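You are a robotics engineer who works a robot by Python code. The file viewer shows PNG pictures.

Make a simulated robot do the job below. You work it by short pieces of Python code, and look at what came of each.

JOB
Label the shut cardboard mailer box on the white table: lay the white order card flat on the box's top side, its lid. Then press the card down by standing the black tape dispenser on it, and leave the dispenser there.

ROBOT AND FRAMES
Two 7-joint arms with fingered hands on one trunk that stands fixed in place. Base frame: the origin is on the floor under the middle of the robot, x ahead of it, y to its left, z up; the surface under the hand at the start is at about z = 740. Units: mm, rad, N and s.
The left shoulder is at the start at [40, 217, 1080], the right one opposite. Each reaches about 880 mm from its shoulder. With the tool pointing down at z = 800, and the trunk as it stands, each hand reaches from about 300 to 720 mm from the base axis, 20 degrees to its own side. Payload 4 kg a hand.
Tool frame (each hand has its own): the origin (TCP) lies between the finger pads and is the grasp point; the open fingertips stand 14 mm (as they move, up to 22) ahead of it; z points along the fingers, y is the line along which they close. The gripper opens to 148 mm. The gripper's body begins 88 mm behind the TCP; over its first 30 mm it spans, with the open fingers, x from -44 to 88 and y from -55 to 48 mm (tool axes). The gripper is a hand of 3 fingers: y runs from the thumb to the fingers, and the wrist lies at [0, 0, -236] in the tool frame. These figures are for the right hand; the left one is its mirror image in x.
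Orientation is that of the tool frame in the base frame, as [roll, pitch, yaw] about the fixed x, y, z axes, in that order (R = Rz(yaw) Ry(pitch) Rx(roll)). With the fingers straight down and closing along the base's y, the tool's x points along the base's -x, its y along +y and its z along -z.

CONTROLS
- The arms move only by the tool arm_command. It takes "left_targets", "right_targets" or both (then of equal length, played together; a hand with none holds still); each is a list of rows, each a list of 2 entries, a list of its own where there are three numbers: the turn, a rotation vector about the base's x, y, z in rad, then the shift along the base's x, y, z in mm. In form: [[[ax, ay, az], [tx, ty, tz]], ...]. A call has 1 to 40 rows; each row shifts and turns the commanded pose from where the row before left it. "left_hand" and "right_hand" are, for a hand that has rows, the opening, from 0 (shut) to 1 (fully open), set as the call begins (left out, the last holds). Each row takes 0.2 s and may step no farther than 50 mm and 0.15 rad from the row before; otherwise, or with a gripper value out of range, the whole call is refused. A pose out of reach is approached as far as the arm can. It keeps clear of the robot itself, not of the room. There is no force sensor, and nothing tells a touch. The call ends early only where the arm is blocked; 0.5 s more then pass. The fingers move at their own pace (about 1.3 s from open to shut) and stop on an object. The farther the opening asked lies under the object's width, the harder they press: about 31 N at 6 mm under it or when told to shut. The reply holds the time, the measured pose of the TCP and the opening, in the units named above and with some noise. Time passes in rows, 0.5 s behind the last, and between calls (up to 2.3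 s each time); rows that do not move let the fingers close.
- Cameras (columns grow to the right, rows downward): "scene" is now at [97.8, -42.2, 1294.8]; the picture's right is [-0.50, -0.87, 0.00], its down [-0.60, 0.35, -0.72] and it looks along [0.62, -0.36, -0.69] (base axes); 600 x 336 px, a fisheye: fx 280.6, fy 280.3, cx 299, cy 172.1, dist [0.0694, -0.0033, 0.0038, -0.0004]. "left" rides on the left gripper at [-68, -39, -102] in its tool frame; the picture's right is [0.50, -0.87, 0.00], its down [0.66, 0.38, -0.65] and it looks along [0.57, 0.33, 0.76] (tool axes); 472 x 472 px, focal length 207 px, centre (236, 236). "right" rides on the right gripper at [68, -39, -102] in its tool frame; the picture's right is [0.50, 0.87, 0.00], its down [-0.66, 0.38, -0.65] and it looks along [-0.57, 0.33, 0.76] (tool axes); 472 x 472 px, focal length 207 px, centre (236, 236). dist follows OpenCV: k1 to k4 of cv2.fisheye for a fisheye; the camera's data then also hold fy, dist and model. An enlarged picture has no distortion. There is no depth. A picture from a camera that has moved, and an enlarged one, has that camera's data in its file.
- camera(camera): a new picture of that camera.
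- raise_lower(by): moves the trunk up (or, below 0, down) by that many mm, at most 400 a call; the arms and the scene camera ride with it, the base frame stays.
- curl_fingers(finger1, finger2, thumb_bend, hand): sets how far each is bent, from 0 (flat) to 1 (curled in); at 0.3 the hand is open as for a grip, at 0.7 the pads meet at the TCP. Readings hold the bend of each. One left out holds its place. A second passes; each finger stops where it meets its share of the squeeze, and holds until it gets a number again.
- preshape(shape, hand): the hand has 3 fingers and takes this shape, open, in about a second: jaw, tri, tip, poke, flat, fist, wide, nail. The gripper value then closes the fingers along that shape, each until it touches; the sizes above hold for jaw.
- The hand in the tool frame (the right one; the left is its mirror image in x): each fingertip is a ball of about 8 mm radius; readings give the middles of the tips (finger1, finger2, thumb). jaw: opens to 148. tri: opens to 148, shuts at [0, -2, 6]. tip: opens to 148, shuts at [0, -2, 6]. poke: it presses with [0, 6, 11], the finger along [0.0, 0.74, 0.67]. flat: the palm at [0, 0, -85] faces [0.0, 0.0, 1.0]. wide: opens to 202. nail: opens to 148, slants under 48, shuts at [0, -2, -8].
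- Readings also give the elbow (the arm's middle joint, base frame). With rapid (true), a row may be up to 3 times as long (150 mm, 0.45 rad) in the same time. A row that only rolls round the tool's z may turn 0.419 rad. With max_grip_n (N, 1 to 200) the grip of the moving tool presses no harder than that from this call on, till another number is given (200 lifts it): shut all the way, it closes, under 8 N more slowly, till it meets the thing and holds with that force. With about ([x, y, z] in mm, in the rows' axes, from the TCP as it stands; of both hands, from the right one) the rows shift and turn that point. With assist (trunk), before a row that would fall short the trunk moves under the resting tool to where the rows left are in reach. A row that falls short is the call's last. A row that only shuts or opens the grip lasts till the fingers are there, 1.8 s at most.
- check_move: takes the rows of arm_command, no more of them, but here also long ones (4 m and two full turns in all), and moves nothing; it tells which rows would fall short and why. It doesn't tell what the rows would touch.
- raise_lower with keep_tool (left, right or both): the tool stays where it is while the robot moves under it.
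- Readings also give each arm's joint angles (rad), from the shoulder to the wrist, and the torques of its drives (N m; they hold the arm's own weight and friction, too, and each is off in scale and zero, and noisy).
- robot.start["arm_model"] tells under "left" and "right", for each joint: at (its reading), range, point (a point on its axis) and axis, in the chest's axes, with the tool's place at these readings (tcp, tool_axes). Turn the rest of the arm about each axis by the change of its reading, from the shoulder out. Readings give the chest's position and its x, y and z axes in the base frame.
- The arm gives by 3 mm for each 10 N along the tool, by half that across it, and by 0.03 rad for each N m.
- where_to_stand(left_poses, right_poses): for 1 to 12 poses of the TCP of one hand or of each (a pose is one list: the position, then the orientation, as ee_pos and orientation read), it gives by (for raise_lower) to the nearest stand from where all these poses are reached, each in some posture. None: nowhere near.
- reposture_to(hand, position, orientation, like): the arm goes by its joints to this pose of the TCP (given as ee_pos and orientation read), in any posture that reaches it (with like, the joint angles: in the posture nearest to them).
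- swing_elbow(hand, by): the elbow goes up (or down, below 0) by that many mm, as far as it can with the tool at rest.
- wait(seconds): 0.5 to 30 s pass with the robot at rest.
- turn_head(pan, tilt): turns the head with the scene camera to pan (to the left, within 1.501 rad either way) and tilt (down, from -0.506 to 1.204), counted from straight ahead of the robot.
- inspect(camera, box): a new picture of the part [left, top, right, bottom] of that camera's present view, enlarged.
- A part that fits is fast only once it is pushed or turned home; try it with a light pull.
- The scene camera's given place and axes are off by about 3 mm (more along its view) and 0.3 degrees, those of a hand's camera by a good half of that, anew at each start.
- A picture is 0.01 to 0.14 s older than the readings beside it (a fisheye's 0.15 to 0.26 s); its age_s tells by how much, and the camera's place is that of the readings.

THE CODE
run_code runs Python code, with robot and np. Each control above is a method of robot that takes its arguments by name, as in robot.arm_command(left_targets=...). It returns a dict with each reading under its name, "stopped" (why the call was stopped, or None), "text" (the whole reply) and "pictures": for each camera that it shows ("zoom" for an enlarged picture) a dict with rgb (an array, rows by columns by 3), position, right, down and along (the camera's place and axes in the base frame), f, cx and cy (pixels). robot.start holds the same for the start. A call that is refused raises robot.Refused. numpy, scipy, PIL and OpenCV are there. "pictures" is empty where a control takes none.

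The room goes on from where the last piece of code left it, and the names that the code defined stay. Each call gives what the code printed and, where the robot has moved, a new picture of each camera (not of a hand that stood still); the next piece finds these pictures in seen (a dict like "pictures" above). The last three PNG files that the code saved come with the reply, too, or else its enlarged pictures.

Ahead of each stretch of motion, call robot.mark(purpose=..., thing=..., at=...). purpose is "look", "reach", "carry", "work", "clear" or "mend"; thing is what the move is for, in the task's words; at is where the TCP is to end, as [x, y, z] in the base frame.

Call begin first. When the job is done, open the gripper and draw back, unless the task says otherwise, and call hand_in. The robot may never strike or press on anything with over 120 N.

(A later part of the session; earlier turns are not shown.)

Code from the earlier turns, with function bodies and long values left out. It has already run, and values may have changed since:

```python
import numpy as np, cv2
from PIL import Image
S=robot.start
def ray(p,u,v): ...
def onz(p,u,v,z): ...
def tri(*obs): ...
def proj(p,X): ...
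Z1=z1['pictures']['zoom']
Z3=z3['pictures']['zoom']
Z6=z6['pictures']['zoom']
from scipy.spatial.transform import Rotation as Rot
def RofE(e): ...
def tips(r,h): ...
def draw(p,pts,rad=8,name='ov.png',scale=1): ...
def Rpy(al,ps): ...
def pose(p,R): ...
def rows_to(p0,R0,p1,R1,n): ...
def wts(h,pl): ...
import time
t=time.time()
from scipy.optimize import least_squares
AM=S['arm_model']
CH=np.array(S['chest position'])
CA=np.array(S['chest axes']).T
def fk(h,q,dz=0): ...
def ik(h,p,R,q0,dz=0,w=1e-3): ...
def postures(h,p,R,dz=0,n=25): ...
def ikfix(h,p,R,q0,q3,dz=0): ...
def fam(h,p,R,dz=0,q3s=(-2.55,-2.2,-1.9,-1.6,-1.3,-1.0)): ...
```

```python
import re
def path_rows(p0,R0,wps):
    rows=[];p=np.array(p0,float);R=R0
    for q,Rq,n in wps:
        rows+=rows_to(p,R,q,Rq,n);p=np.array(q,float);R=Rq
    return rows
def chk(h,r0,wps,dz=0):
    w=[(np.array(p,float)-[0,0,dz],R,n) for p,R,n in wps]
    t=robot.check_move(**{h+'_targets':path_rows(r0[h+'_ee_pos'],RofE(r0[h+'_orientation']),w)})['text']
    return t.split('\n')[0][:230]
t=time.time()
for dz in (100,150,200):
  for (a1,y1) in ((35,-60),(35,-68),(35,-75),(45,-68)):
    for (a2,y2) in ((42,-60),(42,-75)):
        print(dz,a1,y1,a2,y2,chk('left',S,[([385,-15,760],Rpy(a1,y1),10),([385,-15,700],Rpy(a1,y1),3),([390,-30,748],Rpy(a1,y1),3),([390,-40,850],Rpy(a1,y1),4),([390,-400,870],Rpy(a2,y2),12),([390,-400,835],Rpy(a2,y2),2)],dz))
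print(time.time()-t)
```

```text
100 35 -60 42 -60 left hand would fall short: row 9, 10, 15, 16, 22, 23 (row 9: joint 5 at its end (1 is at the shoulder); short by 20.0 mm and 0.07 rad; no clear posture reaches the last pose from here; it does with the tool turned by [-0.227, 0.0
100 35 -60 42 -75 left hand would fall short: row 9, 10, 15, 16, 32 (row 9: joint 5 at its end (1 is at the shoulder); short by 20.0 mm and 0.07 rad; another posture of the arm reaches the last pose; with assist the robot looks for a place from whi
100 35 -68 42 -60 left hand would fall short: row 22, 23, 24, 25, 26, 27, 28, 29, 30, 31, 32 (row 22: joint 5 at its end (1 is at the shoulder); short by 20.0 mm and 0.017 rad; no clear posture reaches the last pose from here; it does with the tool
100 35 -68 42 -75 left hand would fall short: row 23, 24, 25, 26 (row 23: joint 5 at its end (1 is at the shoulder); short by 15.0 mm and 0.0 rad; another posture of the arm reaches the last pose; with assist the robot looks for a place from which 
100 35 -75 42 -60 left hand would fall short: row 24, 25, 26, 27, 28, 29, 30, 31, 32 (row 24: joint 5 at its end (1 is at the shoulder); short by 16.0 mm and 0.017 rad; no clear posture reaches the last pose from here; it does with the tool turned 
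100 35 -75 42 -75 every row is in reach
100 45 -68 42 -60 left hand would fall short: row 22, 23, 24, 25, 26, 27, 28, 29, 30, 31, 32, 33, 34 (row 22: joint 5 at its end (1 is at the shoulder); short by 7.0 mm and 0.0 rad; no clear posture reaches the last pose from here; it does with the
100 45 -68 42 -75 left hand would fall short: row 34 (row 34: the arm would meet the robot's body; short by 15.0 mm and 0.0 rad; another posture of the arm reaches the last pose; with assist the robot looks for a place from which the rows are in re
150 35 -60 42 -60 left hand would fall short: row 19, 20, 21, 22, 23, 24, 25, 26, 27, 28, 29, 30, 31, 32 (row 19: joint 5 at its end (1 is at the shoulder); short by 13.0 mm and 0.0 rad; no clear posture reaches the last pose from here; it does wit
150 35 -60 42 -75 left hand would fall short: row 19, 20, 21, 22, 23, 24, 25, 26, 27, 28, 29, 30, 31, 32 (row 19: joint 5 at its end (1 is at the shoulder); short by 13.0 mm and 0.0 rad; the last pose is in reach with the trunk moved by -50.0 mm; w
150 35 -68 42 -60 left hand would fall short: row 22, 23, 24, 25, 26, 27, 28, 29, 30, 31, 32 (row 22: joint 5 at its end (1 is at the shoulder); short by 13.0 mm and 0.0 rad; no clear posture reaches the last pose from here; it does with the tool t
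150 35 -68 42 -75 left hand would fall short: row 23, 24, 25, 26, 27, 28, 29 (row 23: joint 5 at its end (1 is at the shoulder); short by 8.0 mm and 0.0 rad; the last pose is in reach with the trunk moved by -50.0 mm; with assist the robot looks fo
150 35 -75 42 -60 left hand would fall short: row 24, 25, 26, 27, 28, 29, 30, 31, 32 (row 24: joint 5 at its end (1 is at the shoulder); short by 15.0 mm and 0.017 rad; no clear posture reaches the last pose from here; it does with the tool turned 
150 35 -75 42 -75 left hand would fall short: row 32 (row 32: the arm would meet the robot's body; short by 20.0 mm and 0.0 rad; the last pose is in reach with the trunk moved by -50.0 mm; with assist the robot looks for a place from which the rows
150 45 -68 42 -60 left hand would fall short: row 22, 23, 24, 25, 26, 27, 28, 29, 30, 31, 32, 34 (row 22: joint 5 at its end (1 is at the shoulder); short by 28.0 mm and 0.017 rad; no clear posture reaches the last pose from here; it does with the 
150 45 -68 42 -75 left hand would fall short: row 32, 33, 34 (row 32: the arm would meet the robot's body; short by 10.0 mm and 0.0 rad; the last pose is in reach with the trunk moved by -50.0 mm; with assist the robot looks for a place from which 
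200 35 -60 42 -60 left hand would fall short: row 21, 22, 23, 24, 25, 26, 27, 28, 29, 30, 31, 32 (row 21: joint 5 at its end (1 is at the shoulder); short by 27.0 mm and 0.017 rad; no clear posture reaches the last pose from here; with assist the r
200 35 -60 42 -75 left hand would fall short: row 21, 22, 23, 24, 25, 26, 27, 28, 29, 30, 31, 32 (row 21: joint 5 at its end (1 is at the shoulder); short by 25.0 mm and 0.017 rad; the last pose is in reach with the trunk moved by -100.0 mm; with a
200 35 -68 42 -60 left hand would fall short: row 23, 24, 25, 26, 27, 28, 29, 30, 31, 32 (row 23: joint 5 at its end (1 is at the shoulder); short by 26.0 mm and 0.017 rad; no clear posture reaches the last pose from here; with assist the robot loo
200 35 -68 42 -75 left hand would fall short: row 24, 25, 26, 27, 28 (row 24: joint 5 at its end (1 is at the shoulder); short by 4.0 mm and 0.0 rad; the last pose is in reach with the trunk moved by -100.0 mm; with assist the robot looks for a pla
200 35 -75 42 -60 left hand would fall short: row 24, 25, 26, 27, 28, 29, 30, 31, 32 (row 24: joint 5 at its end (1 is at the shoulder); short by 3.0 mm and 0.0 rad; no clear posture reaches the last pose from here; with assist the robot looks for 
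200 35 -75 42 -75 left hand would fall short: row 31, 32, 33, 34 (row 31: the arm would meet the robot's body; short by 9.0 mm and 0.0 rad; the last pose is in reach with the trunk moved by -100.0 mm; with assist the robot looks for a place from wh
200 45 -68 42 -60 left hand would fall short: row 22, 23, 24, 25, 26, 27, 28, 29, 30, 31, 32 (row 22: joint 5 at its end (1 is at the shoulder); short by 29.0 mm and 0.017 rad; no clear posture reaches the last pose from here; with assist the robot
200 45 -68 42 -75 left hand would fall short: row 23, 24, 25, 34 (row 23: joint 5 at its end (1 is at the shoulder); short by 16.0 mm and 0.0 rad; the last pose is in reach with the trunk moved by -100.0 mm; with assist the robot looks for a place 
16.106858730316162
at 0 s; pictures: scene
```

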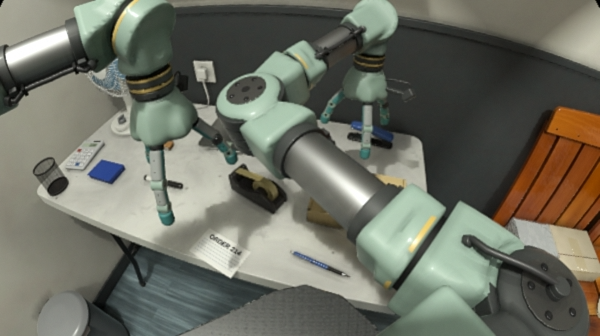

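```python
def famR(p,R,dz=0,q3s=(-2.2,-1.7,-1.2,-0.6,0,0.6,1.2)):
    rg=np.array(AM['right']['range']);rs=np.random.RandomState(1)
    for q3 in q3s:
        got=[]
        for k in range(6):
            q0=np.r_[1.0,0.0,0,1.8,rs.uniform(-2.5,2.5),rs.choice([-1.5,1.5]),rs.uniform(-2.5,2.5)]
            a,e=ikfix('right',np.array(p,float),R,q0,q3,dz)
            a=(a+np.pi)%(2*np.pi)-np.pi
            if e<0.01 and np.all(a>rg[:,0]) and np.all(a<rg[:,1]) and not any(np.abs(a-g).max()<0.05 for g in got): got.append(a)
        for a in got: print('  ',a.round(2),'elb',fk('right',a,dz)[2][3].round())
for dz in (100,200):
  for nm,p,al,ps in [('pinch',[390,-35,748],40,-20),('place',[385,-400,840],45,-15),('disp',[571,-193,775],90,-64),('disp2',[410,-395,820],90,-45)]:
    print(dz,nm,al,ps);famR(p,Rpy(al,ps),dz)
for dz in (0,100):
    print(dz,chk('right',S,[([571,-193,900],Rpy(90,-64),10),([571,-193,775],Rpy(90,-64),3),([571,-193,860],Rpy(90,-64),3),([410,-395,860],Rpy(90,-45),8),([410,-395,820],Rpy(90,-45),2)],dz))
    print(dz,chk('right',S,[([571,-193,900],Rpy(90,116),20),([571,-193,775],Rpy(90,116),3),([571,-193,860],Rpy(90,116),3),([410,-395,860],Rpy(90,135),8),([410,-395,820],Rpy(90,135),2)],dz))
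```

```text
100 pinch 40 -20
   [ 1.12 -0.01 -2.2   1.97  1.54 -2.66  0.54] elb [ 362. -189. 1006.]
   [ 1.12 -0.01 -2.2   1.97  2.46  2.66  1.45] elb [ 362. -189. 1006.]
   [ 0.24  0.11 -1.2   1.97  0.24 -2.36 -0.94] elb [ 138. -230.  827.]
   [ 0.24  0.11 -1.2   1.97  1.63  2.36  0.45] elb [ 138. -230.  827.]
   [-0.26 -0.29 -0.6   1.97 -0.58 -1.47 -1.94] elb [-24. -95. 841.]
   [-0.26 -0.29 -0.6   1.97  1.71  1.47  0.35] elb [-24. -95. 841.]
100 place 45 -15
   [ 1.38  1.41 -2.2   2.44  0.41 -1.4  -0.89] elb [ 118. -574. 1148.]
   [ 1.38  1.41 -2.2   2.44  2.75  1.4   1.45] elb [ 118. -574. 1148.]
   [ 0.93  1.44 -1.7   2.44  0.44 -1.41 -0.99] elb [ 101. -575. 1131.]
   [ 0.93  1.44 -1.7   2.44  2.78  1.41  1.35] elb [ 101. -575. 1131.]
   [ 0.47  1.43 -1.2   2.44  0.47 -1.41 -1.07] elb [  87. -575. 1115.]
   [ 0.47  1.43 -1.2   2.44  2.81  1.41  1.27] elb [  87. -575. 1115.]
   [-0.05  1.35 -0.6   2.44  0.52 -1.43 -1.22] elb [  61. -570. 1084.]
   [-0.05  1.35 -0.6   2.44  2.85  1.43  1.11] elb [  61. -570. 1084.]
   [-0.05  0.05  0.6   2.44  0.97 -2.04 -2.62] elb [  48. -253.  816.]
   [-0.05  0.05  0.6   2.44  2.75  2.04 -0.85] elb [  48. -253.  816.]
   [ 0.47 -0.37  1.2   2.44  2.39  2.3  -1.83] elb [ 210. -112.  873.]
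   [ 0.47 -0.37  1.2   2.44  0.93 -2.3   2.99] elb [ 210. -112.  873.]
100 disp 90 -64
   [ 1.57  0.4  -2.2   1.26  2.1  -1.14 -0.92] elb [ 386. -338. 1162.]
   [ 1.57  0.4  -2.2   1.26 -1.67  1.14  1.6 ] elb [ 386. -338. 1162.]
   [ 1.33  0.49 -1.7   1.26  1.88 -1.52 -0.78] elb [ 366. -363. 1096.]
   [ 1.33  0.49 -1.7   1.26 -2.15  1.52  1.48] elb [ 366. -363. 1096.]
   [ 1.07  0.46 -1.2   1.26 -2.63  1.89  1.23] elb [ 344. -355. 1028.]
   [ 1.07  0.46 -1.2   1.26  1.72 -1.89 -0.7 ] elb [ 344. -355. 1028.]
   [ 0.82  0.28 -0.6   1.26  1.51 -2.35 -0.68] elb [ 319. -301.  957.]
   [ 0.72 -0.05  0.    1.26  2.02  2.62  0.05] elb [ 305. -199.  927.]
   [ 0.72 -0.05  0.    1.26  1.04 -2.62 -0.92] elb [ 305. -199.  927.]
   [ 0.82 -0.37  0.6   1.26  0.15 -2.3  -1.6 ] elb [ 312. -100.  963.]
   [ 0.82 -0.37  0.6   1.26  1.61  2.3  -0.14] elb [ 312. -100.  963.]
100 disp2 90 -45
   [ 1.72  1.15 -2.2   1.9   1.82 -1.28 -1.24] elb [ 212. -541. 1188.]
   [ 1.72  1.15 -2.2   1.9  -2.04  1.28  1.19] elb [ 212. -541. 1188.]
   [ 1.35  1.21 -1.7   1.9   1.82 -1.52 -1.19] elb [ 193. -548. 1142.]
   [ 1.35  1.21 -1.7   1.9  -2.21  1.52  1.07] elb [ 193. -548. 1142.]
   [ 0.96  1.19 -1.2   1.9  -2.38  1.74  0.93] elb [ 179. -546. 1097.]
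   [ 0.96  1.19 -1.2   1.9   1.84 -1.74 -1.14] elb [ 179. -546. 1097.]
   [ 0.55  1.05 -0.6   1.9  -2.72  2.14  0.64] elb [ 165. -525. 1026.]
   [ 0.55  1.05 -0.6   1.9   1.89 -2.14 -1.03] elb [ 165. -525. 1026.]
   [ 0.96 -0.3   1.2   1.9   1.18  2.41 -1.53] elb [ 339. -134.  985.]
   [ 0.96 -0.3   1.2   1.9  -0.13 -2.41 -2.84] elb [ 339. -134.  985.]
200 pinch 40 -20
   [ 0.89  0.02 -2.2   1.64  1.02 -2.28  0.14] elb [ 313. -199. 1036.]
   [ 0.54  0.16 -1.7   1.64  2.05  2.24  1.15] elb [ 224. -245.  964.]
   [ 0.54  0.16 -1.7   1.64  0.52 -2.24 -0.38] elb [ 224. -245.  964.]
   [ 0.17  0.11 -1.2   1.64  1.85  1.91  0.92] elb [ 114. -231.  922.]
   [ 0.17  0.11 -1.2   1.64 -0.06 -1.91 -0.99] elb [ 114. -231.  922.]
   [-0.21 -0.19 -0.6   1.64 -0.68 -1.28 -1.67] elb [  -9. -130.  928.]
   [-0.21 -0.19 -0.6   1.64  1.75  1.28  0.76] elb [  -9. -130.  928.]
200 place 45 -15
   [ 1.1   1.22 -2.2   2.18  0.15 -1.36 -0.65] elb [ 165. -552. 1198.]
   [ 0.7   1.27 -1.7   2.18  0.16 -1.31 -0.85] elb [ 125. -557. 1174.]
   [ 0.7   1.27 -1.7   2.18  2.57  1.31  1.56] elb [ 125. -557. 1174.]
   [ 0.28  1.26 -1.2   2.18  2.62  1.28  1.4 ] elb [  90. -556. 1150.]
   [ 0.28  1.26 -1.2   2.19  0.19 -1.28 -1.04] elb [  90. -556. 1150.]
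   [-0.17  1.12 -0.6   2.19  0.25 -1.23 -1.36] elb [  36. -539. 1105.]
   [-0.17  1.12 -0.6   2.18  2.71  1.23  1.11] elb [  36. -539. 1105.]
   [-0.39  0.65  0.    2.19  0.45 -1.24 -2.07] elb [ -43. -439. 1001.]
200 disp 90 -64
   [ 1.35  0.31 -2.2   0.99  2.06 -1.02 -1.08] elb [ 383. -305. 1184.]
   [ 1.35  0.31 -2.2   0.99 -1.63  1.02  1.52] elb [ 383. -305. 1184.]
   [ 1.15  0.38 -1.7   0.99 -2.13  1.33  1.42] elb [ 359. -326. 1135.]
   [ 1.15  0.38 -1.7   0.99  1.76 -1.33 -0.97] elb [ 359. -326. 1135.]
   [ 0.95  0.36 -1.2   0.99 -2.61  1.62  1.22] elb [ 333. -319. 1085.]
   [ 0.95  0.36 -1.2   0.99  1.5  -1.62 -0.96] elb [ 333. -319. 1085.]
   [ 0.75  0.21 -0.6   0.99  1.16 -1.93 -1.04] elb [ 305. -276. 1034.]
   [ 0.67 -0.04  0.    0.99  0.65 -2.05 -1.31] elb [ 292. -201. 1014.]
   [ 0.67 -0.04  0.    0.99  2.42  2.05  0.45] elb [ 292. -201. 1014.]
   [ 0.75 -0.29  0.6   0.99  0.01 -1.9  -1.71] elb [ 301. -127. 1038.]
   [ 0.75 -0.29  0.6   0.99  1.94  1.9   0.21] elb [ 301. -127. 1038.]
200 disp2 90 -45
   [ 1.46  1.05 -2.2   1.73  1.63 -1.01 -1.3 ] elb [ 242. -521. 1240.]
   [ 1.46  1.05 -2.2   1.73 -2.05  1.01  1.3 ] elb [ 242. -521. 1240.]
   [ 1.12  1.11 -1.7   1.73  1.61 -1.28 -1.29] elb [ 209. -531. 1194.]
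   [ 1.12  1.11 -1.7   1.73 -2.24  1.28  1.14] elb [ 209. -531. 1194.]
   [ 0.76  1.09 -1.2   1.73 -2.43  1.52  0.98] elb [ 182. -528. 1148.]
   [ 0.76  1.09 -1.2   1.73  1.6  -1.52 -1.28] elb [ 182. -528. 1148.]
   [ 0.39  0.93 -0.6   1.73 -2.77  1.89  0.66] elb [ 152. -500. 1077.]
   [ 0.39  0.93 -0.6   1.73  1.58 -1.89 -1.27] elb [ 152. -500. 1077.]
   [ 0.23  0.53  0.    1.73  1.55 -2.51 -1.28] elb [ 141. -402.  981.]
   [ 0.23  0.53  0.    1.73  2.71  2.51 -0.12] elb [ 141. -402.  981.]
   [ 0.39  0.01  0.6   1.73  1.64  2.83 -1.16] elb [ 203. -238.  953.]
   [ 0.39  0.01  0.6   1.73  1.03 -2.83 -1.77] elb [ 203. -238.  953.]
   [ 0.76 -0.28  1.2   1.73  1.57  2.17 -1.2 ] elb [ 296. -141. 1029.]
   [ 0.76 -0.28  1.2   1.73 -0.06 -2.17 -2.83] elb [ 296. -141. 1029.]
0 right hand would fall short: row 8, 9, 10 (row 8: the arm would meet the robot's body; short by 10.0 mm and 0.017 rad; another posture of the arm reaches the last pose; with assist the robot looks for a place from which the rows a
0 right hand would fall short: row 10, 15, 17, 18, 19, 20 (row 10: the arm would meet the robot's body; short by 5.0 mm and 0.052 rad; another posture of the arm reaches the last pose; with assist the robot looks for a place from wh
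100 right hand would fall short: row 10, 12, 13, 16 (row 10: the arm would meet the robot's body; short by 25.0 mm and 0.035 rad; another posture of the arm reaches the last pose; with assist the robot looks for a place from which the
100 right hand would fall short: row 11, 17, 20, 22, 23, 26 (row 11: the arm would meet the robot's body; short by 6.0 mm and 0.052 rad; another posture of the arm reaches the last pose; with assist the robot looks for a place from wh
at 0 s; pictures: scene
```

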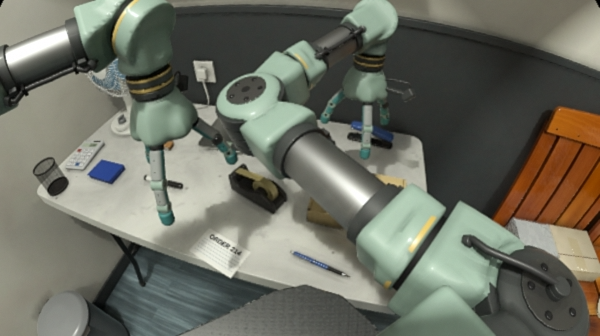

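```python
for dz in (150,200,250):
    print(dz,'disp only',chk('right',S,[([571,-193,880],Rpy(90,-64),10),([571,-193,775],Rpy(90,-64),3),([571,-193,860],Rpy(90,-64),3),([410,-395,860],Rpy(90,-45),8),([410,-395,820],Rpy(90,-45),2)],dz))
    for (a1,y1) in ((40,-15),(40,-30),(40,-45),(35,-30)):
        print(dz,a1,y1,chk('right',S,[([400,-300,880],Rpy(70,-60),5),([385,-35,800],Rpy(a1,y1),10),([385,-30,710],Rpy(a1,y1),2),([390,-40,850],Rpy(a1,y1),3),([385,-400,850],Rpy(45,y1+15),8),([571,-193,880],Rpy(90,-64),6),([571,-193,775],Rpy(90,-64),2),([410,-395,830],Rpy(90,-45),4)],dz))
        print('   ',wts('right',[pose([385,-30,748-dz],Rpy(a1,y1))]),wts('right',[pose([385,-30,705-dz],Rpy(a1,y1))]))
```

```text
150 disp only right hand would fall short: row 10, 11, 12, 13, 16 (row 10: the arm would meet the other arm; short by 30.0 mm and 0.035 rad; another posture of the arm reaches the last pose; with assist the robot looks for a place from which th
150 40 -15 right hand would fall short: row 4, 5, 6, 7, 8, 9, 10, 11, 12, 13, 14, 15, 16, 17, 18, 19, 20, 21, 22, 23, 24, 25, 26, 27, 28, 29, 30, 31, 32, 33, 34, 35, 36, 37, 38 (row 4: the arm would meet the robot's body; short by 21.0 mm an
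    -200.0 None
150 40 -30 right hand would fall short: row 4, 5, 6, 7, 8, 9, 10, 11, 12, 13, 14, 15, 16, 17, 18, 19, 20, 21, 22, 23, 24, 25, 26, 27, 28, 29, 30, 31, 32, 33, 34, 35, 36, 37, 38 (row 4: the arm would meet the robot's body; short by 21.0 mm an
    -200.0 None
150 40 -45 right hand would fall short: row 4, 5, 6, 7, 8, 9, 10, 11, 12, 13, 14, 15, 16, 17, 18, 19, 20, 21, 22, 23, 24, 25, 26, 27, 28, 29, 30, 31, 32, 33, 34, 35, 36, 37, 38 (row 4: the arm would meet the robot's body; short by 21.0 mm an
    100.0 None
150 35 -30 right hand would fall short: row 4, 5, 6, 7, 8, 9, 10, 11, 12, 13, 14, 15, 16, 17, 18, 19, 20, 21, 22, 23, 24, 25, 26, 27, 28, 29, 30, 31, 32, 33, 34, 35, 36, 37, 38 (row 4: the arm would meet the robot's body; short by 21.0 mm an
    None None
200 disp only right hand would fall short: row 9, 10, 11, 12, 13 (row 9: the arm would meet the other arm; short by 35.0 mm and 0.052 rad; another posture of the arm reaches the last pose; with assist the robot looks for a place from which the 
200 40 -15 right hand would fall short: row 5, 6, 7, 8, 9, 10, 11, 12, 13, 14, 15, 16, 17, 18, 19, 20, 21, 22, 23, 24, 25, 26, 27, 28, 29, 30, 31, 32, 33, 34, 35, 36, 37, 38, 39, 40 (row 5: joint 2, 3 at its end (1 is at the shoulder); short
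    None None
200 40 -30 right hand would fall short: row 5, 6, 7, 8, 9, 10, 11, 12, 13, 14, 15, 16, 17, 18, 19, 20, 21, 22, 23, 24, 25, 26, 27, 28, 29, 30, 31, 32, 33, 34, 35, 36, 37, 38, 39, 40 (row 5: joint 2, 3 at its end (1 is at the shoulder); short
    None None
200 40 -45 right hand would fall short: row 5, 6, 7, 8, 9, 10, 11, 12, 13, 14, 15, 16, 17, 18, 19, 20, 21, 22, 23, 24, 25, 26, 27, 28, 29, 30, 31, 32, 33, 34, 35, 36, 37, 38, 39, 40 (row 5: joint 2, 3 at its end (1 is at the shoulder); short
    None None
200 35 -30 right hand would fall short: row 5, 6, 7, 8, 9, 10, 11, 12, 13, 14, 15, 16, 17, 18, 19, 20, 21, 22, 23, 24, 25, 26, 27, 28, 29, 30, 31, 32, 33, 34, 35, 36, 37, 38, 39, 40 (row 5: joint 2, 3 at its end (1 is at the shoulder); short
    None None
250 disp only right hand would fall short: row 8, 9, 10, 11, 12, 13 (row 8: the arm would meet the other arm; short by 18.0 mm and 0.017 rad; another posture of the arm reaches the last pose; with assist the robot looks for a place from which t
250 40 -15 right hand would fall short: row 4, 5, 6, 7, 8, 9, 10, 11, 12, 13, 14, 15, 16, 17, 18, 19, 20, 21, 22, 23, 24, 25, 26, 27, 28, 29, 30, 31, 32, 33, 34, 35, 36, 37, 38, 39 (row 4: the arm would meet the other arm; short by 32.0 mm a
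    None None
250 40 -30 right hand would fall short: row 4, 5, 6, 7, 8, 9, 10, 11, 12, 13, 14, 15, 16, 17, 18, 19, 20, 21, 22, 23, 24, 25, 26, 27, 28, 29, 30, 31, 32, 33, 34, 35, 36, 37, 38, 39 (row 4: the arm would meet the other arm; short by 32.0 mm a
    None None
250 40 -45 right hand would fall short: row 4, 5, 6, 7, 8, 9, 10, 11, 12, 13, 14, 15, 16, 17, 18, 19, 20, 21, 22, 23, 24, 25, 26, 27, 28, 29, 30, 31, 32, 33, 34, 35, 36, 37, 38, 39 (row 4: the arm would meet the other arm; short by 32.0 mm a
    None None
250 35 -30 right hand would fall short: row 4, 5, 6, 7, 8, 9, 10, 11, 12, 13, 14, 15, 16, 17, 18, 19, 20, 21, 22, 23, 24, 25, 26, 27, 28, 29, 30, 31, 32, 33, 34, 35, 36, 37, 38, 39 (row 4: the arm would meet the other arm; short by 32.0 mm a
    None None
at 0 s; pictures: scene
```

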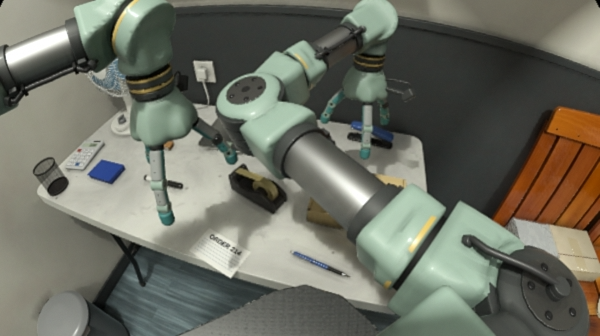

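```python
PL=S['pictures']['left'];RL=RofE(S['left_orientation']);pL=np.array(S['left_ee_pos'])
def finger_pt(u,v,sx,off):
    o,d=ray(PL,u,v);o=RL.T@(o-pL);d=RL.T@d
    rad=np.array([sx*.866,.5,0]);nn=np.array([-.5*sx,.866,0])
    s=np.sign(o@nn);t=(s*off-o@nn)/(d@nn);X=o+t*d
    return round(X@rad,1),round(X[2],1),round(t)
for nm,uv,sx in [('distal',(387,161),1),('mid',(400,217),1),('distal',(87,162),-1),('mid',(73,215),-1)]:
    print(nm,[finger_pt(*uv,s,12) for s in (1,-1)])
print('wall/table',onz(Z6,300,78,743),onz(Z6,480,110,743),onz(Z6,508,160,743),onz(Z6,526,325,743))
for dz in (50,100,150):
  for al in (35,45):
    out=[]
    for ps in (-60,-68,-75,-83,-90):
        best=None
        for y in (-440,-410,-380,-350):
            if wts('left',[pose([390,y,838-dz],Rpy(al,ps))])=='0.0': best=y;break
        out.append((ps,best))
    print(dz,al,out)
```

```text
distal [(np.float64(-72.5), np.float64(-87.1), 21), (np.float64(1271.0), np.float64(-1589.8), -1931)]
mid [(np.float64(-69.9), np.float64(-91.1), 19), (np.float64(-470.6), np.float64(321.5), 666)]
distal [(np.float64(-85.1), np.float64(-119.9), -21), (np.float64(74.0), np.float64(-22.9), 104)]
mid [(np.float64(-87.5), np.float64(-115.9), -19), (np.float64(63.7), np.float64(-51.5), 80)]
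wall/table [ 667.525 -662.862  743.   ] [ 547.048 -770.995  743.   ] [ 484.222 -736.216  743.   ] [ 345.862 -598.062  743.   ]
50 35 [(-60, -380), (-68, -410), (-75, -410), (-83, -410), (-90, -410)]
50 45 [(-60, -350), (-68, -380), (-75, -380), (-83, -380), (-90, -380)]
100 35 [(-60, -350), (-68, -350), (-75, None), (-83, None), (-90, None)]
100 45 [(-60, -350), (-68, -350), (-75, -350), (-83, -350), (-90, -350)]
150 35 [(-60, None), (-68, None), (-75, None), (-83, None), (-90, None)]
150 45 [(-60, None), (-68, None), (-75, None), (-83, None), (-90, None)]
at 0 s; pictures: scene
```

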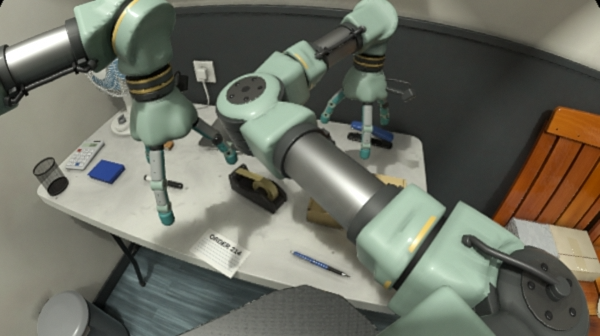

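```python
def chk2(r0,wl,wr,dz=0):
    f=lambda h,w:path_rows(r0[h+'_ee_pos'],RofE(r0[h+'_orientation']),[(np.array(p,float)-[0,0,dz],R,n) for p,R,n in w])
    a,b=f('left',wl),f('right',wr);n=max(len(a),len(b));zz=[[0,0,0],[0,0,0]]
    a+=[zz]*(n-len(a));b+=[zz]*(n-len(b))
    t=robot.check_move(left_targets=a,right_targets=b)['text']
    return ' | '.join(l[:260] for l in t.split('\n') if 'fingertips' not in l)
for dz in (0,50,100,150,200):
    print(dz,'A',chk2(S,[([330,230,950+dz],Rpy(70,-80),6)],[([330,-600,980+dz],Rpy(90,-90),8),([571,-193,900],Rpy(90,-64),12),([571,-193,775],Rpy(90,-64),3),([571,-193,860],Rpy(90,-64),3),([420,-385,860],Rpy(90,-60),8),([420,-385,820],Rpy(90,-60),2)],dz))
for dz in (0,50):
  for (a1,y1) in ((20,-60),(20,-68),(20,-75)):
    for (a2,y2) in ((40,-68),(40,-75)):
        print(dz,a1,y1,a2,y2,chk2(S,[([420,-45,770],Rpy(35,y1),10),([390,0,750],Rpy(a1,y1),3),([398,-22,748],Rpy(a1,y1),2),([398,-40,850],Rpy(a1+10,y1),4),([403,-385,860],Rpy(a2,y2),12),([403,-385,835],Rpy(a2,y2),2)],[([300,-620,980+dz],Rpy(90,-90),10)],dz))
```

```text
0 A right hand would fall short: row 19, 20 (row 19: the arm would meet the robot's body; short by 29.0 mm and 0.035 rad; another posture of the arm reaches the last pose; with assist the robot looks for a place from which the rows are in reach)
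50 A right hand would fall short: row 19, 20 (row 19: the arm would meet the robot's body; short by 19.0 mm and 0.017 rad; another posture of the arm reaches the last pose; with assist the robot looks for a place from which the rows are in reach)
100 A right hand would fall short: row 20 (row 20: the arm would meet the robot's body; short by 26.0 mm and 0.017 rad; another posture of the arm reaches the last pose; with assist the robot looks for a place from which the rows are in reach)
150 A every row is in reach
200 A every row is in reach
0 20 -60 40 -68 left hand would fall short: row 10, 18, 19, 20, 21, 22, 23, 24, 25, 26, 27, 28, 29, 30, 31 (row 10: joint 5 at its end (1 is at the shoulder); short by 11.0 mm and 0.052 rad; another posture of the arm reaches the last pose; with assist the robot looks for a p
0 20 -60 40 -75 left hand would fall short: row 10, 18, 19, 20, 21, 22, 23, 24, 25, 26, 27, 28, 29, 30, 32 (row 10: joint 5 at its end (1 is at the shoulder); short by 11.0 mm and 0.052 rad; another posture of the arm reaches the last pose; with assist the robot looks for a p
0 20 -68 40 -68 left hand would fall short: row 23, 24 (row 23: joint 5 at its end (1 is at the shoulder); short by 9.0 mm and 0.0 rad; another posture of the arm reaches the last pose; with assist the robot looks for a place from which the rows are in reach)
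0 20 -68 40 -75 every row is in reach
0 20 -75 40 -68 every row is in reach
0 20 -75 40 -75 every row is in reach
50 20 -60 40 -68 left hand would fall short: row 10, 18, 19, 20, 21, 22, 23, 24, 25, 26, 27, 28, 29, 30, 31 (row 10: joint 5 at its end (1 is at the shoulder); short by 21.0 mm and 0.087 rad; another posture of the arm reaches the last pose; with assist the robot looks for a p
50 20 -60 40 -75 left hand would fall short: row 10, 18, 19, 20, 21, 22, 23, 24, 25, 26, 27, 28, 29, 30, 31 (row 10: joint 5 at its end (1 is at the shoulder); short by 21.0 mm and 0.087 rad; another posture of the arm reaches the last pose; with assist the robot looks for a p
50 20 -68 40 -68 left hand would fall short: row 22, 23, 24, 25, 26, 27, 28, 29, 30, 31, 33 (row 22: joint 5 at its end (1 is at the shoulder); short by 11.0 mm and 0.0 rad; another posture of the arm reaches the last pose; with assist the robot looks for a place from which th
50 20 -68 40 -75 every row is in reach
50 20 -75 40 -68 every row is in reach
50 20 -75 40 -75 every row is in reach
at 0 s; pictures: scene
```

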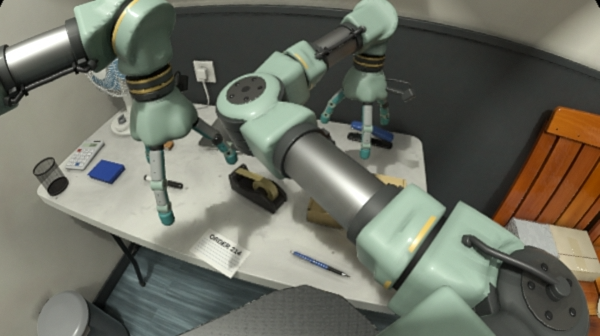

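```python
from scipy.spatial.transform import Slerp
from scipy.interpolate import PchipInterpolator
CMD={h:(np.array(S[h+'_ee_pos'],float),RofE(S[h+'_orientation'])) for h in ('left','right')}
E_=np.array([1,1,0])/2**.5;N_=np.array([1,-1,0])/2**.5
def en(e,n,z): return e*E_+n*N_+np.array([0,0,z])
def toen(X): X=np.array(X,float);return np.array([X@E_,X@N_,X[2]]).round(1)
def plan(h,wps,n,ease=True):
    # smooth path through waypoints [(pos,R),...] in n rows
    ps=[CMD[h][0]]+[np.array(p,float) for p,_ in wps];Rs=[CMD[h][1]]+[R for _,R in wps]
    L=[0]
    for i in range(1,len(ps)):
        L.append(L[-1]+max(np.linalg.norm(ps[i]-ps[i-1]),330*Rot.from_matrix(Rs[i]@Rs[i-1].T).magnitude(),1e-6))
    L=np.array(L)/L[-1];pi=PchipInterpolator(L,np.array(ps));sl=Slerp(L,Rot.from_matrix(np.array(Rs)))
    w=np.ones(n)
    if ease and n>=4: w[0]=.55;w[-1]=.4;w[-2]=.8
    s=np.clip(np.cumsum(w)/w.sum(),0,1);rows=[];p,R=ps[0],Rs[0]
    for t in s:
        q=pi(t);Q=sl(t).as_matrix();rows.append([Rot.from_matrix(Q@R.T).as_rotvec().tolist(),(q-p).tolist()]);p,R=q,Q
    return rows,(p,R)
def show(r,hs=('left','right')):
    print('stopped',r['stopped'],'clock',r['clock'])
    for h in hs:
        p=np.array(r[h+'_ee_pos']);dR=Rot.from_matrix(RofE(r[h+'_orientation'])@CMD[h][1].T).as_rotvec()
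        print(h,p,'err',(p-CMD[h][0]).round(1),dR.round(3),'w',r[h+'_grip_width'],'q',r[h+'_joint angles'],'tau',r[h+'_joint torques'],'elb',r[h+'_elbow'],'\n  tips',r[h+'_fingertips'])
def go(n,left=None,right=None,dry=False,ease=True,**kw):
    a={};new={}
    for h,w in (('left',left),('right',right)):
        if w is not None: a[h+'_targets'],new[h]=plan(h,w,n,ease)
    t=robot.check_move(**a)['text']
    mx={k:(round(max(np.linalg.norm(x[1]) for x in v),1),round(max(np.linalg.norm(x[0]) for x in v),3)) for k,v in a.items()}
    if dry or 'fall short' in t: print(mx,t);return None
    r=robot.arm_command(**a,**kw);CMD.update(new);show(r,list(new));
    if r['stopped'] or 'short' in r['text']: print(r['text'])
    return r
pre=en(280,345,795)
robot.mark(purpose='reach',thing='order card',at=pre.round().tolist())
r1=go(9,left=[(pre,Rpy(40,-72))],right=[([300,-620,980],Rpy(90,-90))],left_hand=0.0)
```

```text
stopped None clock 3.3
left [440.3 -45.1 796.9] err [-1.6  0.9  1.9] [-0.001  0.002 -0.002] w 66.8 q [1.096, 0.609, -1.424, 2.114, -2.435, 0.934, 0.033] tau [15.97, 1.62, 4.54, 2.94, -0.03, -0.53, -0.03] elb [326.2, 401.9, 939.7] 
  tips [[-35.2, 20.0, 6.5], [33.8, 20.0, 6.1], [-0.6, -43.8, 6.3]]
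right [ 297.6 -618.4  982.9] err [-2.4  1.6  2.9] [0.002 0.003 0.001] w 147.8 q [1.822, 0.305, 1.332, 1.6, 0.588, 2.136, -1.119] tau [13.56, -1.81, -6.06, -2.88, -0.51, -0.01, 0.1] elb [367.5, -352.0, 1171.7] 
  tips [[70.4, 41.6, 6.4], [-70.7, 40.8, 5.9], [-0.6, -82.0, 5.8]]
at 3 s; pictures: scene, right, left
```

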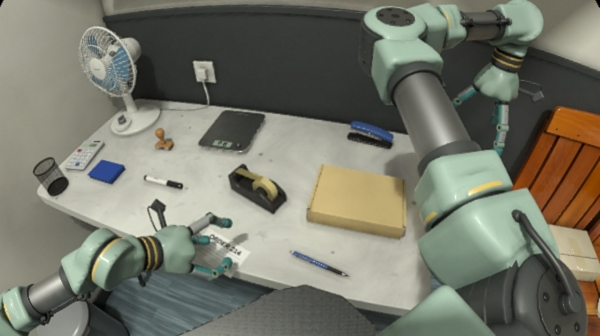

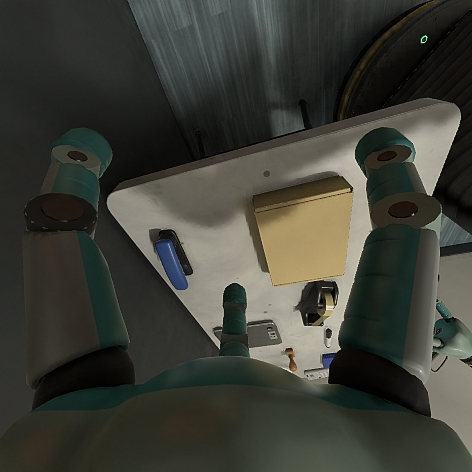

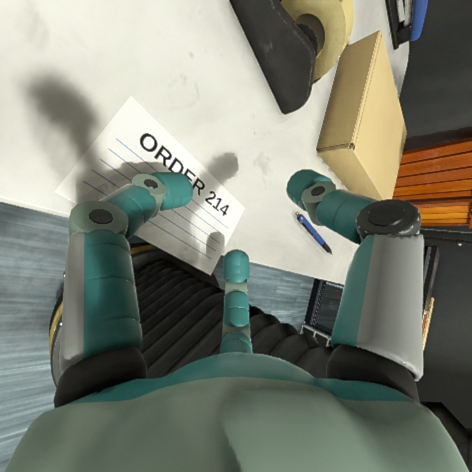

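```python
print(r1['text'])
c1=robot.camera(camera='left');print(c1['text'],c1.keys())
za=robot.inspect(camera='left',box=[40,80,260,300]);ZA=za['pictures']['zoom']
zb=robot.inspect(camera='scene',box=[150,190,270,310]);ZB=zb['pictures']['zoom']
zc=robot.inspect(camera='scene',box=[295,140,415,260]);ZC=zc['pictures']['zoom']
```

```text
clock: 3.3
left_ee_pos: [440.3, -45.1, 796.9]
left_orientation: [-2.269, -0.002, -2.829]
left_grip_width: 66.8
left_shape: jaw
left_bend: [0.53, 0.53, 0.51]
left_fingertips: [[-35.2, 20.0, 6.5], [33.8, 20.0, 6.1], [-0.6, -43.8, 6.3]]
left_joint angles: [1.096, 0.609, -1.424, 2.114, -2.435, 0.934, 0.033]
left_joint torques: [15.97, 1.62, 4.54, 2.94, -0.03, -0.53, -0.03]
left_elbow: [326.2, 401.9, 939.7]
right_ee_pos: [297.6, -618.4, 982.9]
right_orientation: [3.14, -0.003, -3.141]
right_grip_width: 147.8
right_shape: jaw
right_bend: [0.3, 0.3, 0.3]
right_fingertips: [[70.4, 41.6, 6.4], [-70.7, 40.8, 5.9], [-0.6, -82.0, 5.8]]
right_joint angles: [1.822, 0.305, 1.332, 1.6, 0.588, 2.136, -1.119]
right_joint torques: [13.56, -1.81, -6.06, -2.88, -0.51, -0.01, 0.1]
right_elbow: [367.5, -352.0, 1171.7]
left joints allow a turn about the tool's z of: [4.014, -3.84]
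right joints allow a turn about the tool's z of: [4.712, -3.491]
trunk travel left (down, up): [-250.0, 256.0]
chest position: [4.7, -0.3, 1080.3]
chest axes: [[1.0, 0.0, -0.0042], [0.0, 1.0, 0.001], [0.0042, -0.001, 1.0]]
head pan, tilt: [-0.524, 0.761]
taken dict_keys(['stopped', 'text', 'taken', 'pictures'])
at 5 s; pictures: 294_zoom.png, 295_zoom.png, 296_zoom.png
```

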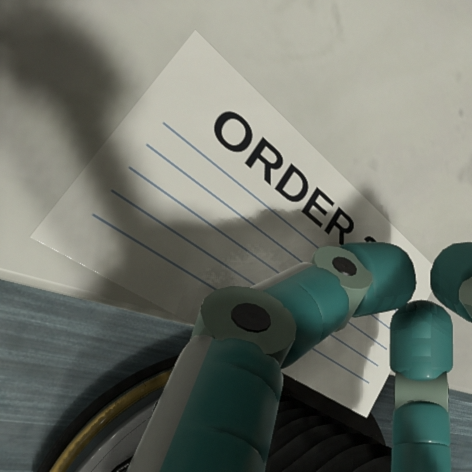

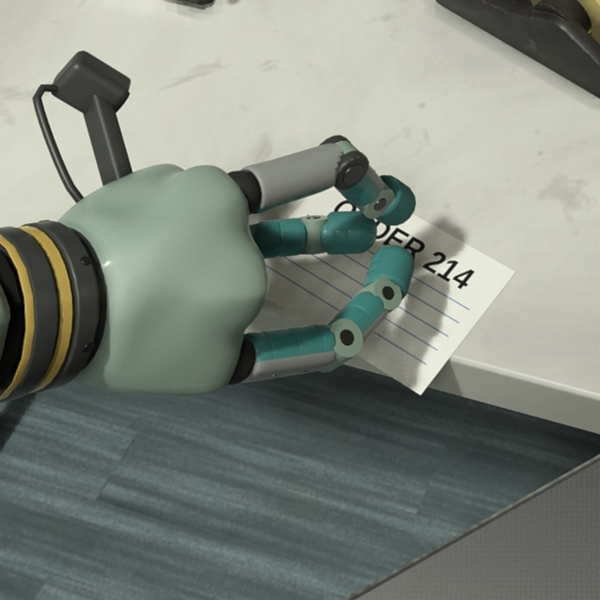

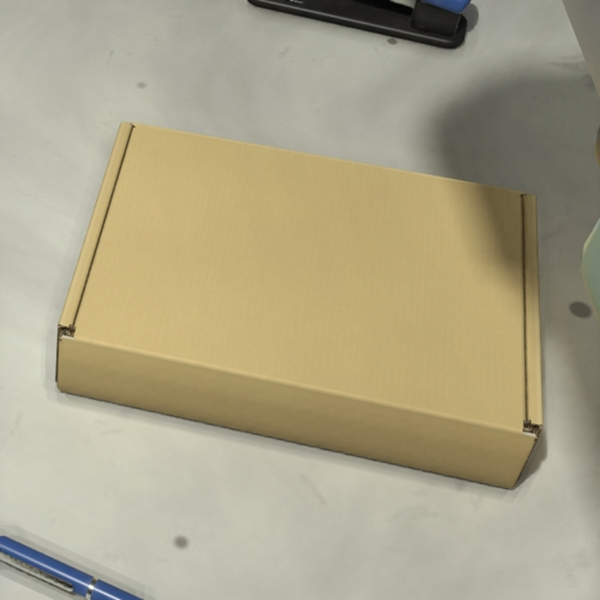

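```python
PL=ZA;RL=RofE(r1['left_orientation']);pL=np.array(r1['left_ee_pos'])
print('distal',finger_pt(343,266,-1,12),'mid',finger_pt(249,316,-1,12),'tipfront',[finger_pt(u,v,-1,0) for u,v in [(416,280),(410,255),(395,242),(370,243),(400,305),(365,313)]])
print({a:b for a,b in ZA.items() if a!='rgb'})
print('A',tri((ZA,195,30),(Z3,153,45)),'D',tri((ZA,30,237),(Z3,76,247)),'C',tri((ZA,368,418),(Z3,326,398)))
print('line ends',tri((ZA,163,122),(Z3,138,141)),tri((ZA,93,214),(Z3,104,226)),tri((ZA,369,384),(Z3,327,364)))
print('with scene A',tri((ZA,195,30),(Z1,229,155)),'D',tri((ZA,30,237),(Z1,121,269)),'C',tri((ZA,368,418),(Z1,322,396)))
Image.fromarray(cv2.resize(r1['pictures']['left']['rgb'][80:300,40:260],None,fx=4,fy=4,interpolation=cv2.INTER_CUBIC)).save('a.png') if r1['pictures'] else None
for z in (740,743,746):
    A_,D_,C_=onz(ZA,195,30,z),onz(ZA,30,237,z),onz(ZA,368,418,z)
    print(z,toen(A_),toen(D_),toen(C_),np.linalg.norm(A_-D_).round(1),np.linalg.norm(C_-D_).round(1),'edge',toen(onz(ZA,0,272,z)),toen(onz(ZA,0,282,z)),toen(onz(ZA,471,392,z)))
for z in (790,793):
    print([toen(onz(ZC,u,v,z)) for u,v in [(60,330),(122,122),(537,196),(541,428)]])
print([toen(onz(ZC,u,v,743)) for u,v in [(58,390),(513,489)]])
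```

```text
distal (np.float64(27.8), np.float64(-15.0), 104) mid (np.float64(41.4), np.float64(-41.8), 82) tipfront [(np.float64(2.2), np.float64(14.0), 139), (np.float64(4.6), np.float64(27.0), 149), (np.float64(10.4), np.float64(30.4), 151), (np.float64(18.8), np.float64(22.2), 143), (np.float64(7.2), np.float64(-2.2), 124), (np.float64(17.0), np.float64(-12.0), 114)]
{'position': array([489.1,  26.2, 891.7]), 'right': array([-0.303, -0.683,  0.664]), 'down': array([-0.852,  0.506,  0.131]), 'along': array([-0.426, -0.526, -0.736]), 'f': 444.9, 'cx': 420.5, 'cy': 334.7, 'age_s': 0.018}
A (array([529.6, -42.1, 741. ]), [0.2, 0.2]) D (array([492.1,  22. , 743. ]), [0.0, 0.0]) C (array([382.7, -41. , 739.9]), [0.7, 0.7])
line ends (array([509. , -21. , 741.9]), [0.0, 0.0]) (array([492.5,   7.3, 743.2]), [0.0, 0.0]) (array([396.4, -48.1, 739.9]), [0.4, 0.4])
with scene A (array([530.6, -43.2, 744.2]), [2.9, 2.9]) D (array([492.3,  20.9, 746.8]), [1.2, 1.2]) C (array([385.2, -42. , 742. ]), [1.6, 1.6])
740 [344.5 404.7 740. ] [363.5 332.5 740. ] [242.  300.3 740. ] 74.6 125.7 edge [366.6 322.1 740. ] [366.  319.7 740. ] [179.5 322.  740. ]
743 [344.9 403.1 743. ] [363.5 332.4 743. ] [244.4 300.8 743. ] 73.1 123.2 edge [366.6 322.2 743. ] [366.  319.9 743. ] [183.2 322.1 743. ]
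746 [345.3 401.6 746. ] [363.6 332.3 746. ] [246.8 301.4 746. ] 71.7 120.8 edge [366.5 322.3 746. ] [365.9 320.  746. ] [186.8 322.2 746. ]
[array([122.6, 494.4, 790. ]), array([124. , 651.6, 790. ]), array([-105.9,  651.4,  790. ]), array([-104.8,  496.1,  790. ])]
[array([122.1, 492.1, 793. ]), array([123.5, 648.3, 793. ]), array([-105. ,  648.1,  793. ]), array([-104. ,  493.7,  793. ])]
[array([122.2, 492.8, 743. ]), array([-104.3,  493.1,  743. ])]
at 5 s; pictures: none, as the robot has not moved
```

```python
off=np.array([-1.6,0.9,1.9])
tgt=en(282,350,758)
robot.mark(purpose='reach',thing='order card',at=tgt.round().tolist())
r2=go(4,left=[(tgt-off,Rpy(40,-72))])
za=robot.inspect(camera='left',box=[170,130,310,270]);ZA2=za['pictures']['zoom']
zb=robot.inspect(camera='scene',box=[180,215,260,295]);ZB2=zb['pictures']['zoom']
```

```text
stopped None clock 6.4
left [447.1 -47.7 756.6] err [-1.4  1.3  0.5] [-0.001  0.002 -0.002] w 0.0 q [1.023, 0.59, -1.443, 2.032, -2.449, 0.862, -0.01] tau [15.22, 0.51, 4.56, 3.04, -0.06, -0.5, 0.01] elb [318.0, 394.7, 918.8] 
  tips [[-4.6, 3.7, 5.6], [5.2, 2.8, 5.6], [-0.8, -6.2, 5.3]]
at 6 s; pictures: scene, left, 299_zoom.png, 300_zoom.png
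```

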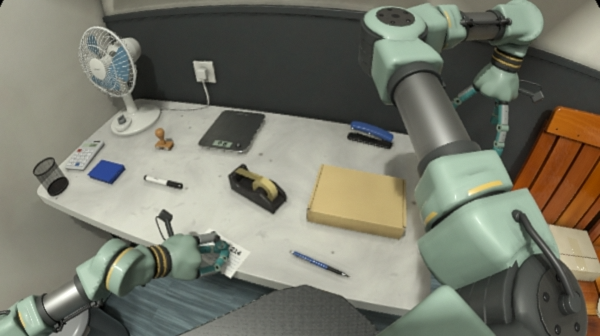

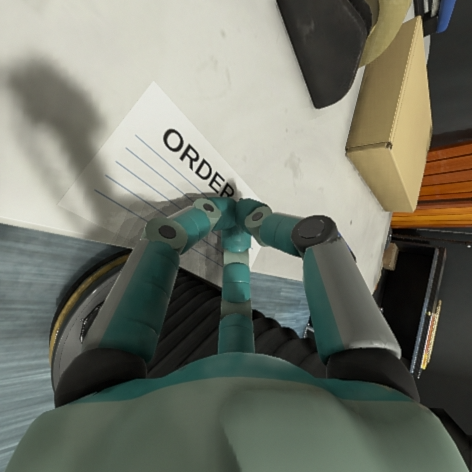

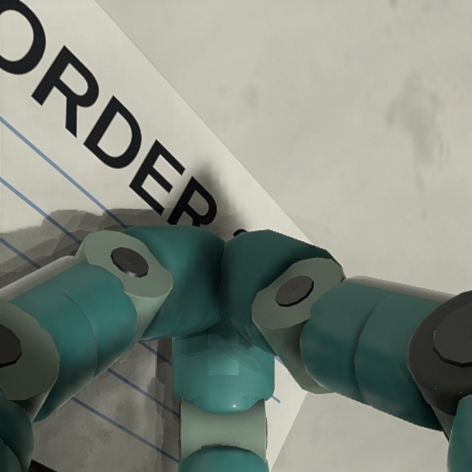

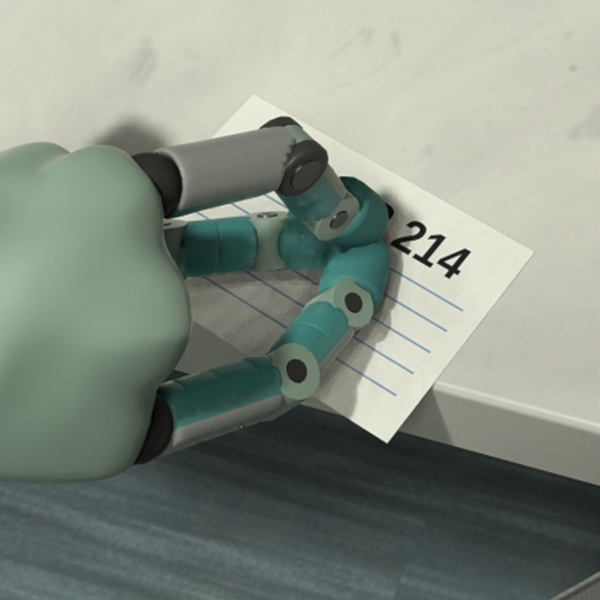

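```python
robot.mark(purpose='work',thing='order card',at=en(282,333,753).round().tolist())
r3=go(1,left=[(CMD['left'][0]+[0,0,-4],Rpy(40,-72))])
za=robot.inspect(camera='left',box=[170,130,310,270]);ZA3=za['pictures']['zoom']
zb=robot.inspect(camera='scene',box=[180,215,260,295]);ZB3=zb['pictures']['zoom']
```

```text
stopped None clock 7.0
left [448.2 -47.1 754.4] err [-0.3  1.9  2.3] [-0.001  0.002 -0.002] w 0.0 q [1.018, 0.588, -1.443, 2.025, -2.45, 0.855, -0.012] tau [15.0, 1.0, 4.34, 2.99, -0.05, -0.54, -0.07] elb [316.1, 392.7, 914.1] 
  tips [[-4.6, 3.7, 5.6], [5.2, 2.8, 5.6], [-0.8, -6.2, 5.3]]
at 7 s; pictures: scene, left, 304_zoom.png, 305_zoom.png
```

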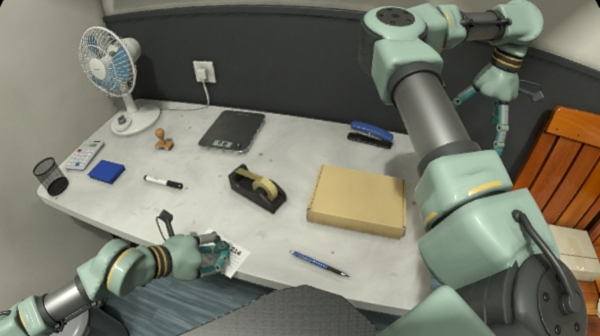

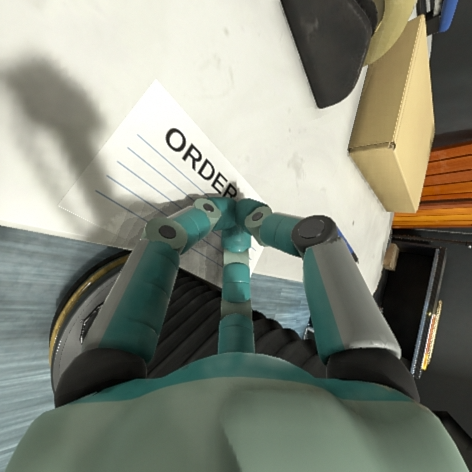

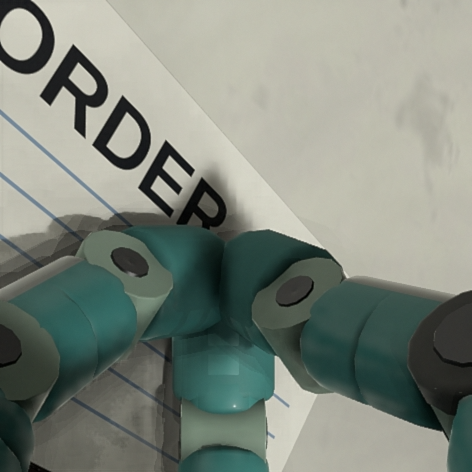

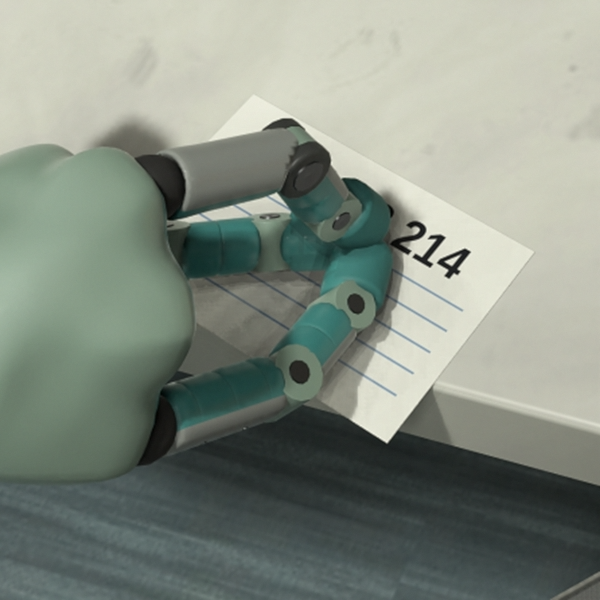

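```python
print(fk('left',r2['left_joint angles'])[0],fk('left',r3['left_joint angles'])[0],fk('left',r1['left_joint angles'])[0]-r1['left_ee_pos'])
g2=cv2.cvtColor(ZA2['rgb'],cv2.COLOR_RGB2GRAY);g3=cv2.cvtColor(ZA3['rgb'],cv2.COLOR_RGB2GRAY)
m=np.zeros_like(g2);m[10:200,5:200]=255
p0=cv2.goodFeaturesToTrack(g2,30,0.1,8,mask=m);p1,st,_=cv2.calcOpticalFlowPyrLK(g2,g3,p0,None)
d=[]
for a,b in zip(p0[:,0],p1[:,0]):
    X=onz(ZA2,*a,741);d.append((X,b))
def f(t):
    c=dict(ZA2);c['position']=ZA2['position']+t
    return np.concatenate([proj(c,X)-b for X,b in d])
s=least_squares(f,np.zeros(3),loss='soft_l1');print(s.x,np.abs(s.fun).mean(),ZA3['position']-ZA2['position'])
```

```text
[443.649 -47.416 760.995] [444.66  -47.982 758.863] [-1.6    0.744  3.391]
[ 0.367 -0.223 -3.085] 0.04449586733730726 [ 1.  -0.4 -2.2]
at 7 s; pictures: none, as the robot has not moved
```

```python
R40=Rpy(40,-72)
rows=[[[0,0,0],[0,0,-2.0]]]+[[[0,0,0],(-N_*s).tolist()] for s in (4,5.5,5,2.5)]
r4=robot.arm_command(left_targets=rows)
CMD['left']=(CMD['left'][0]+np.sum([x[1] for x in rows],0),R40);show(r4,['left'])
za=robot.inspect(camera='left',box=[50,60,290,300]);ZA4=za['pictures']['zoom']
zb=robot.inspect(camera='scene',box=[180,215,260,295]);ZB4=zb['pictures']['zoom']
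print(toen(r4['left_ee_pos']))
```

```text
stopped None clock 8.3
left [436.1 -35.1 754.7] err [-0.4  1.9  4.6] [-0.003 -0.003 -0.002] w 0.0 q [0.995, 0.628, -1.438, 2.073, -2.477, 0.857, -0.003] tau [12.42, 3.89, 2.63, 2.49, 0.34, 0.37, -0.05] elb [306.0, 407.8, 916.1] 
  tips [[-4.5, 1.9, 6.4], [4.8, 1.5, 5.7], [-0.8, -6.2, 5.3]]
[283.5 333.2 754.7]
at 8 s; pictures: scene, left, 308_zoom.png, 309_zoom.png
```

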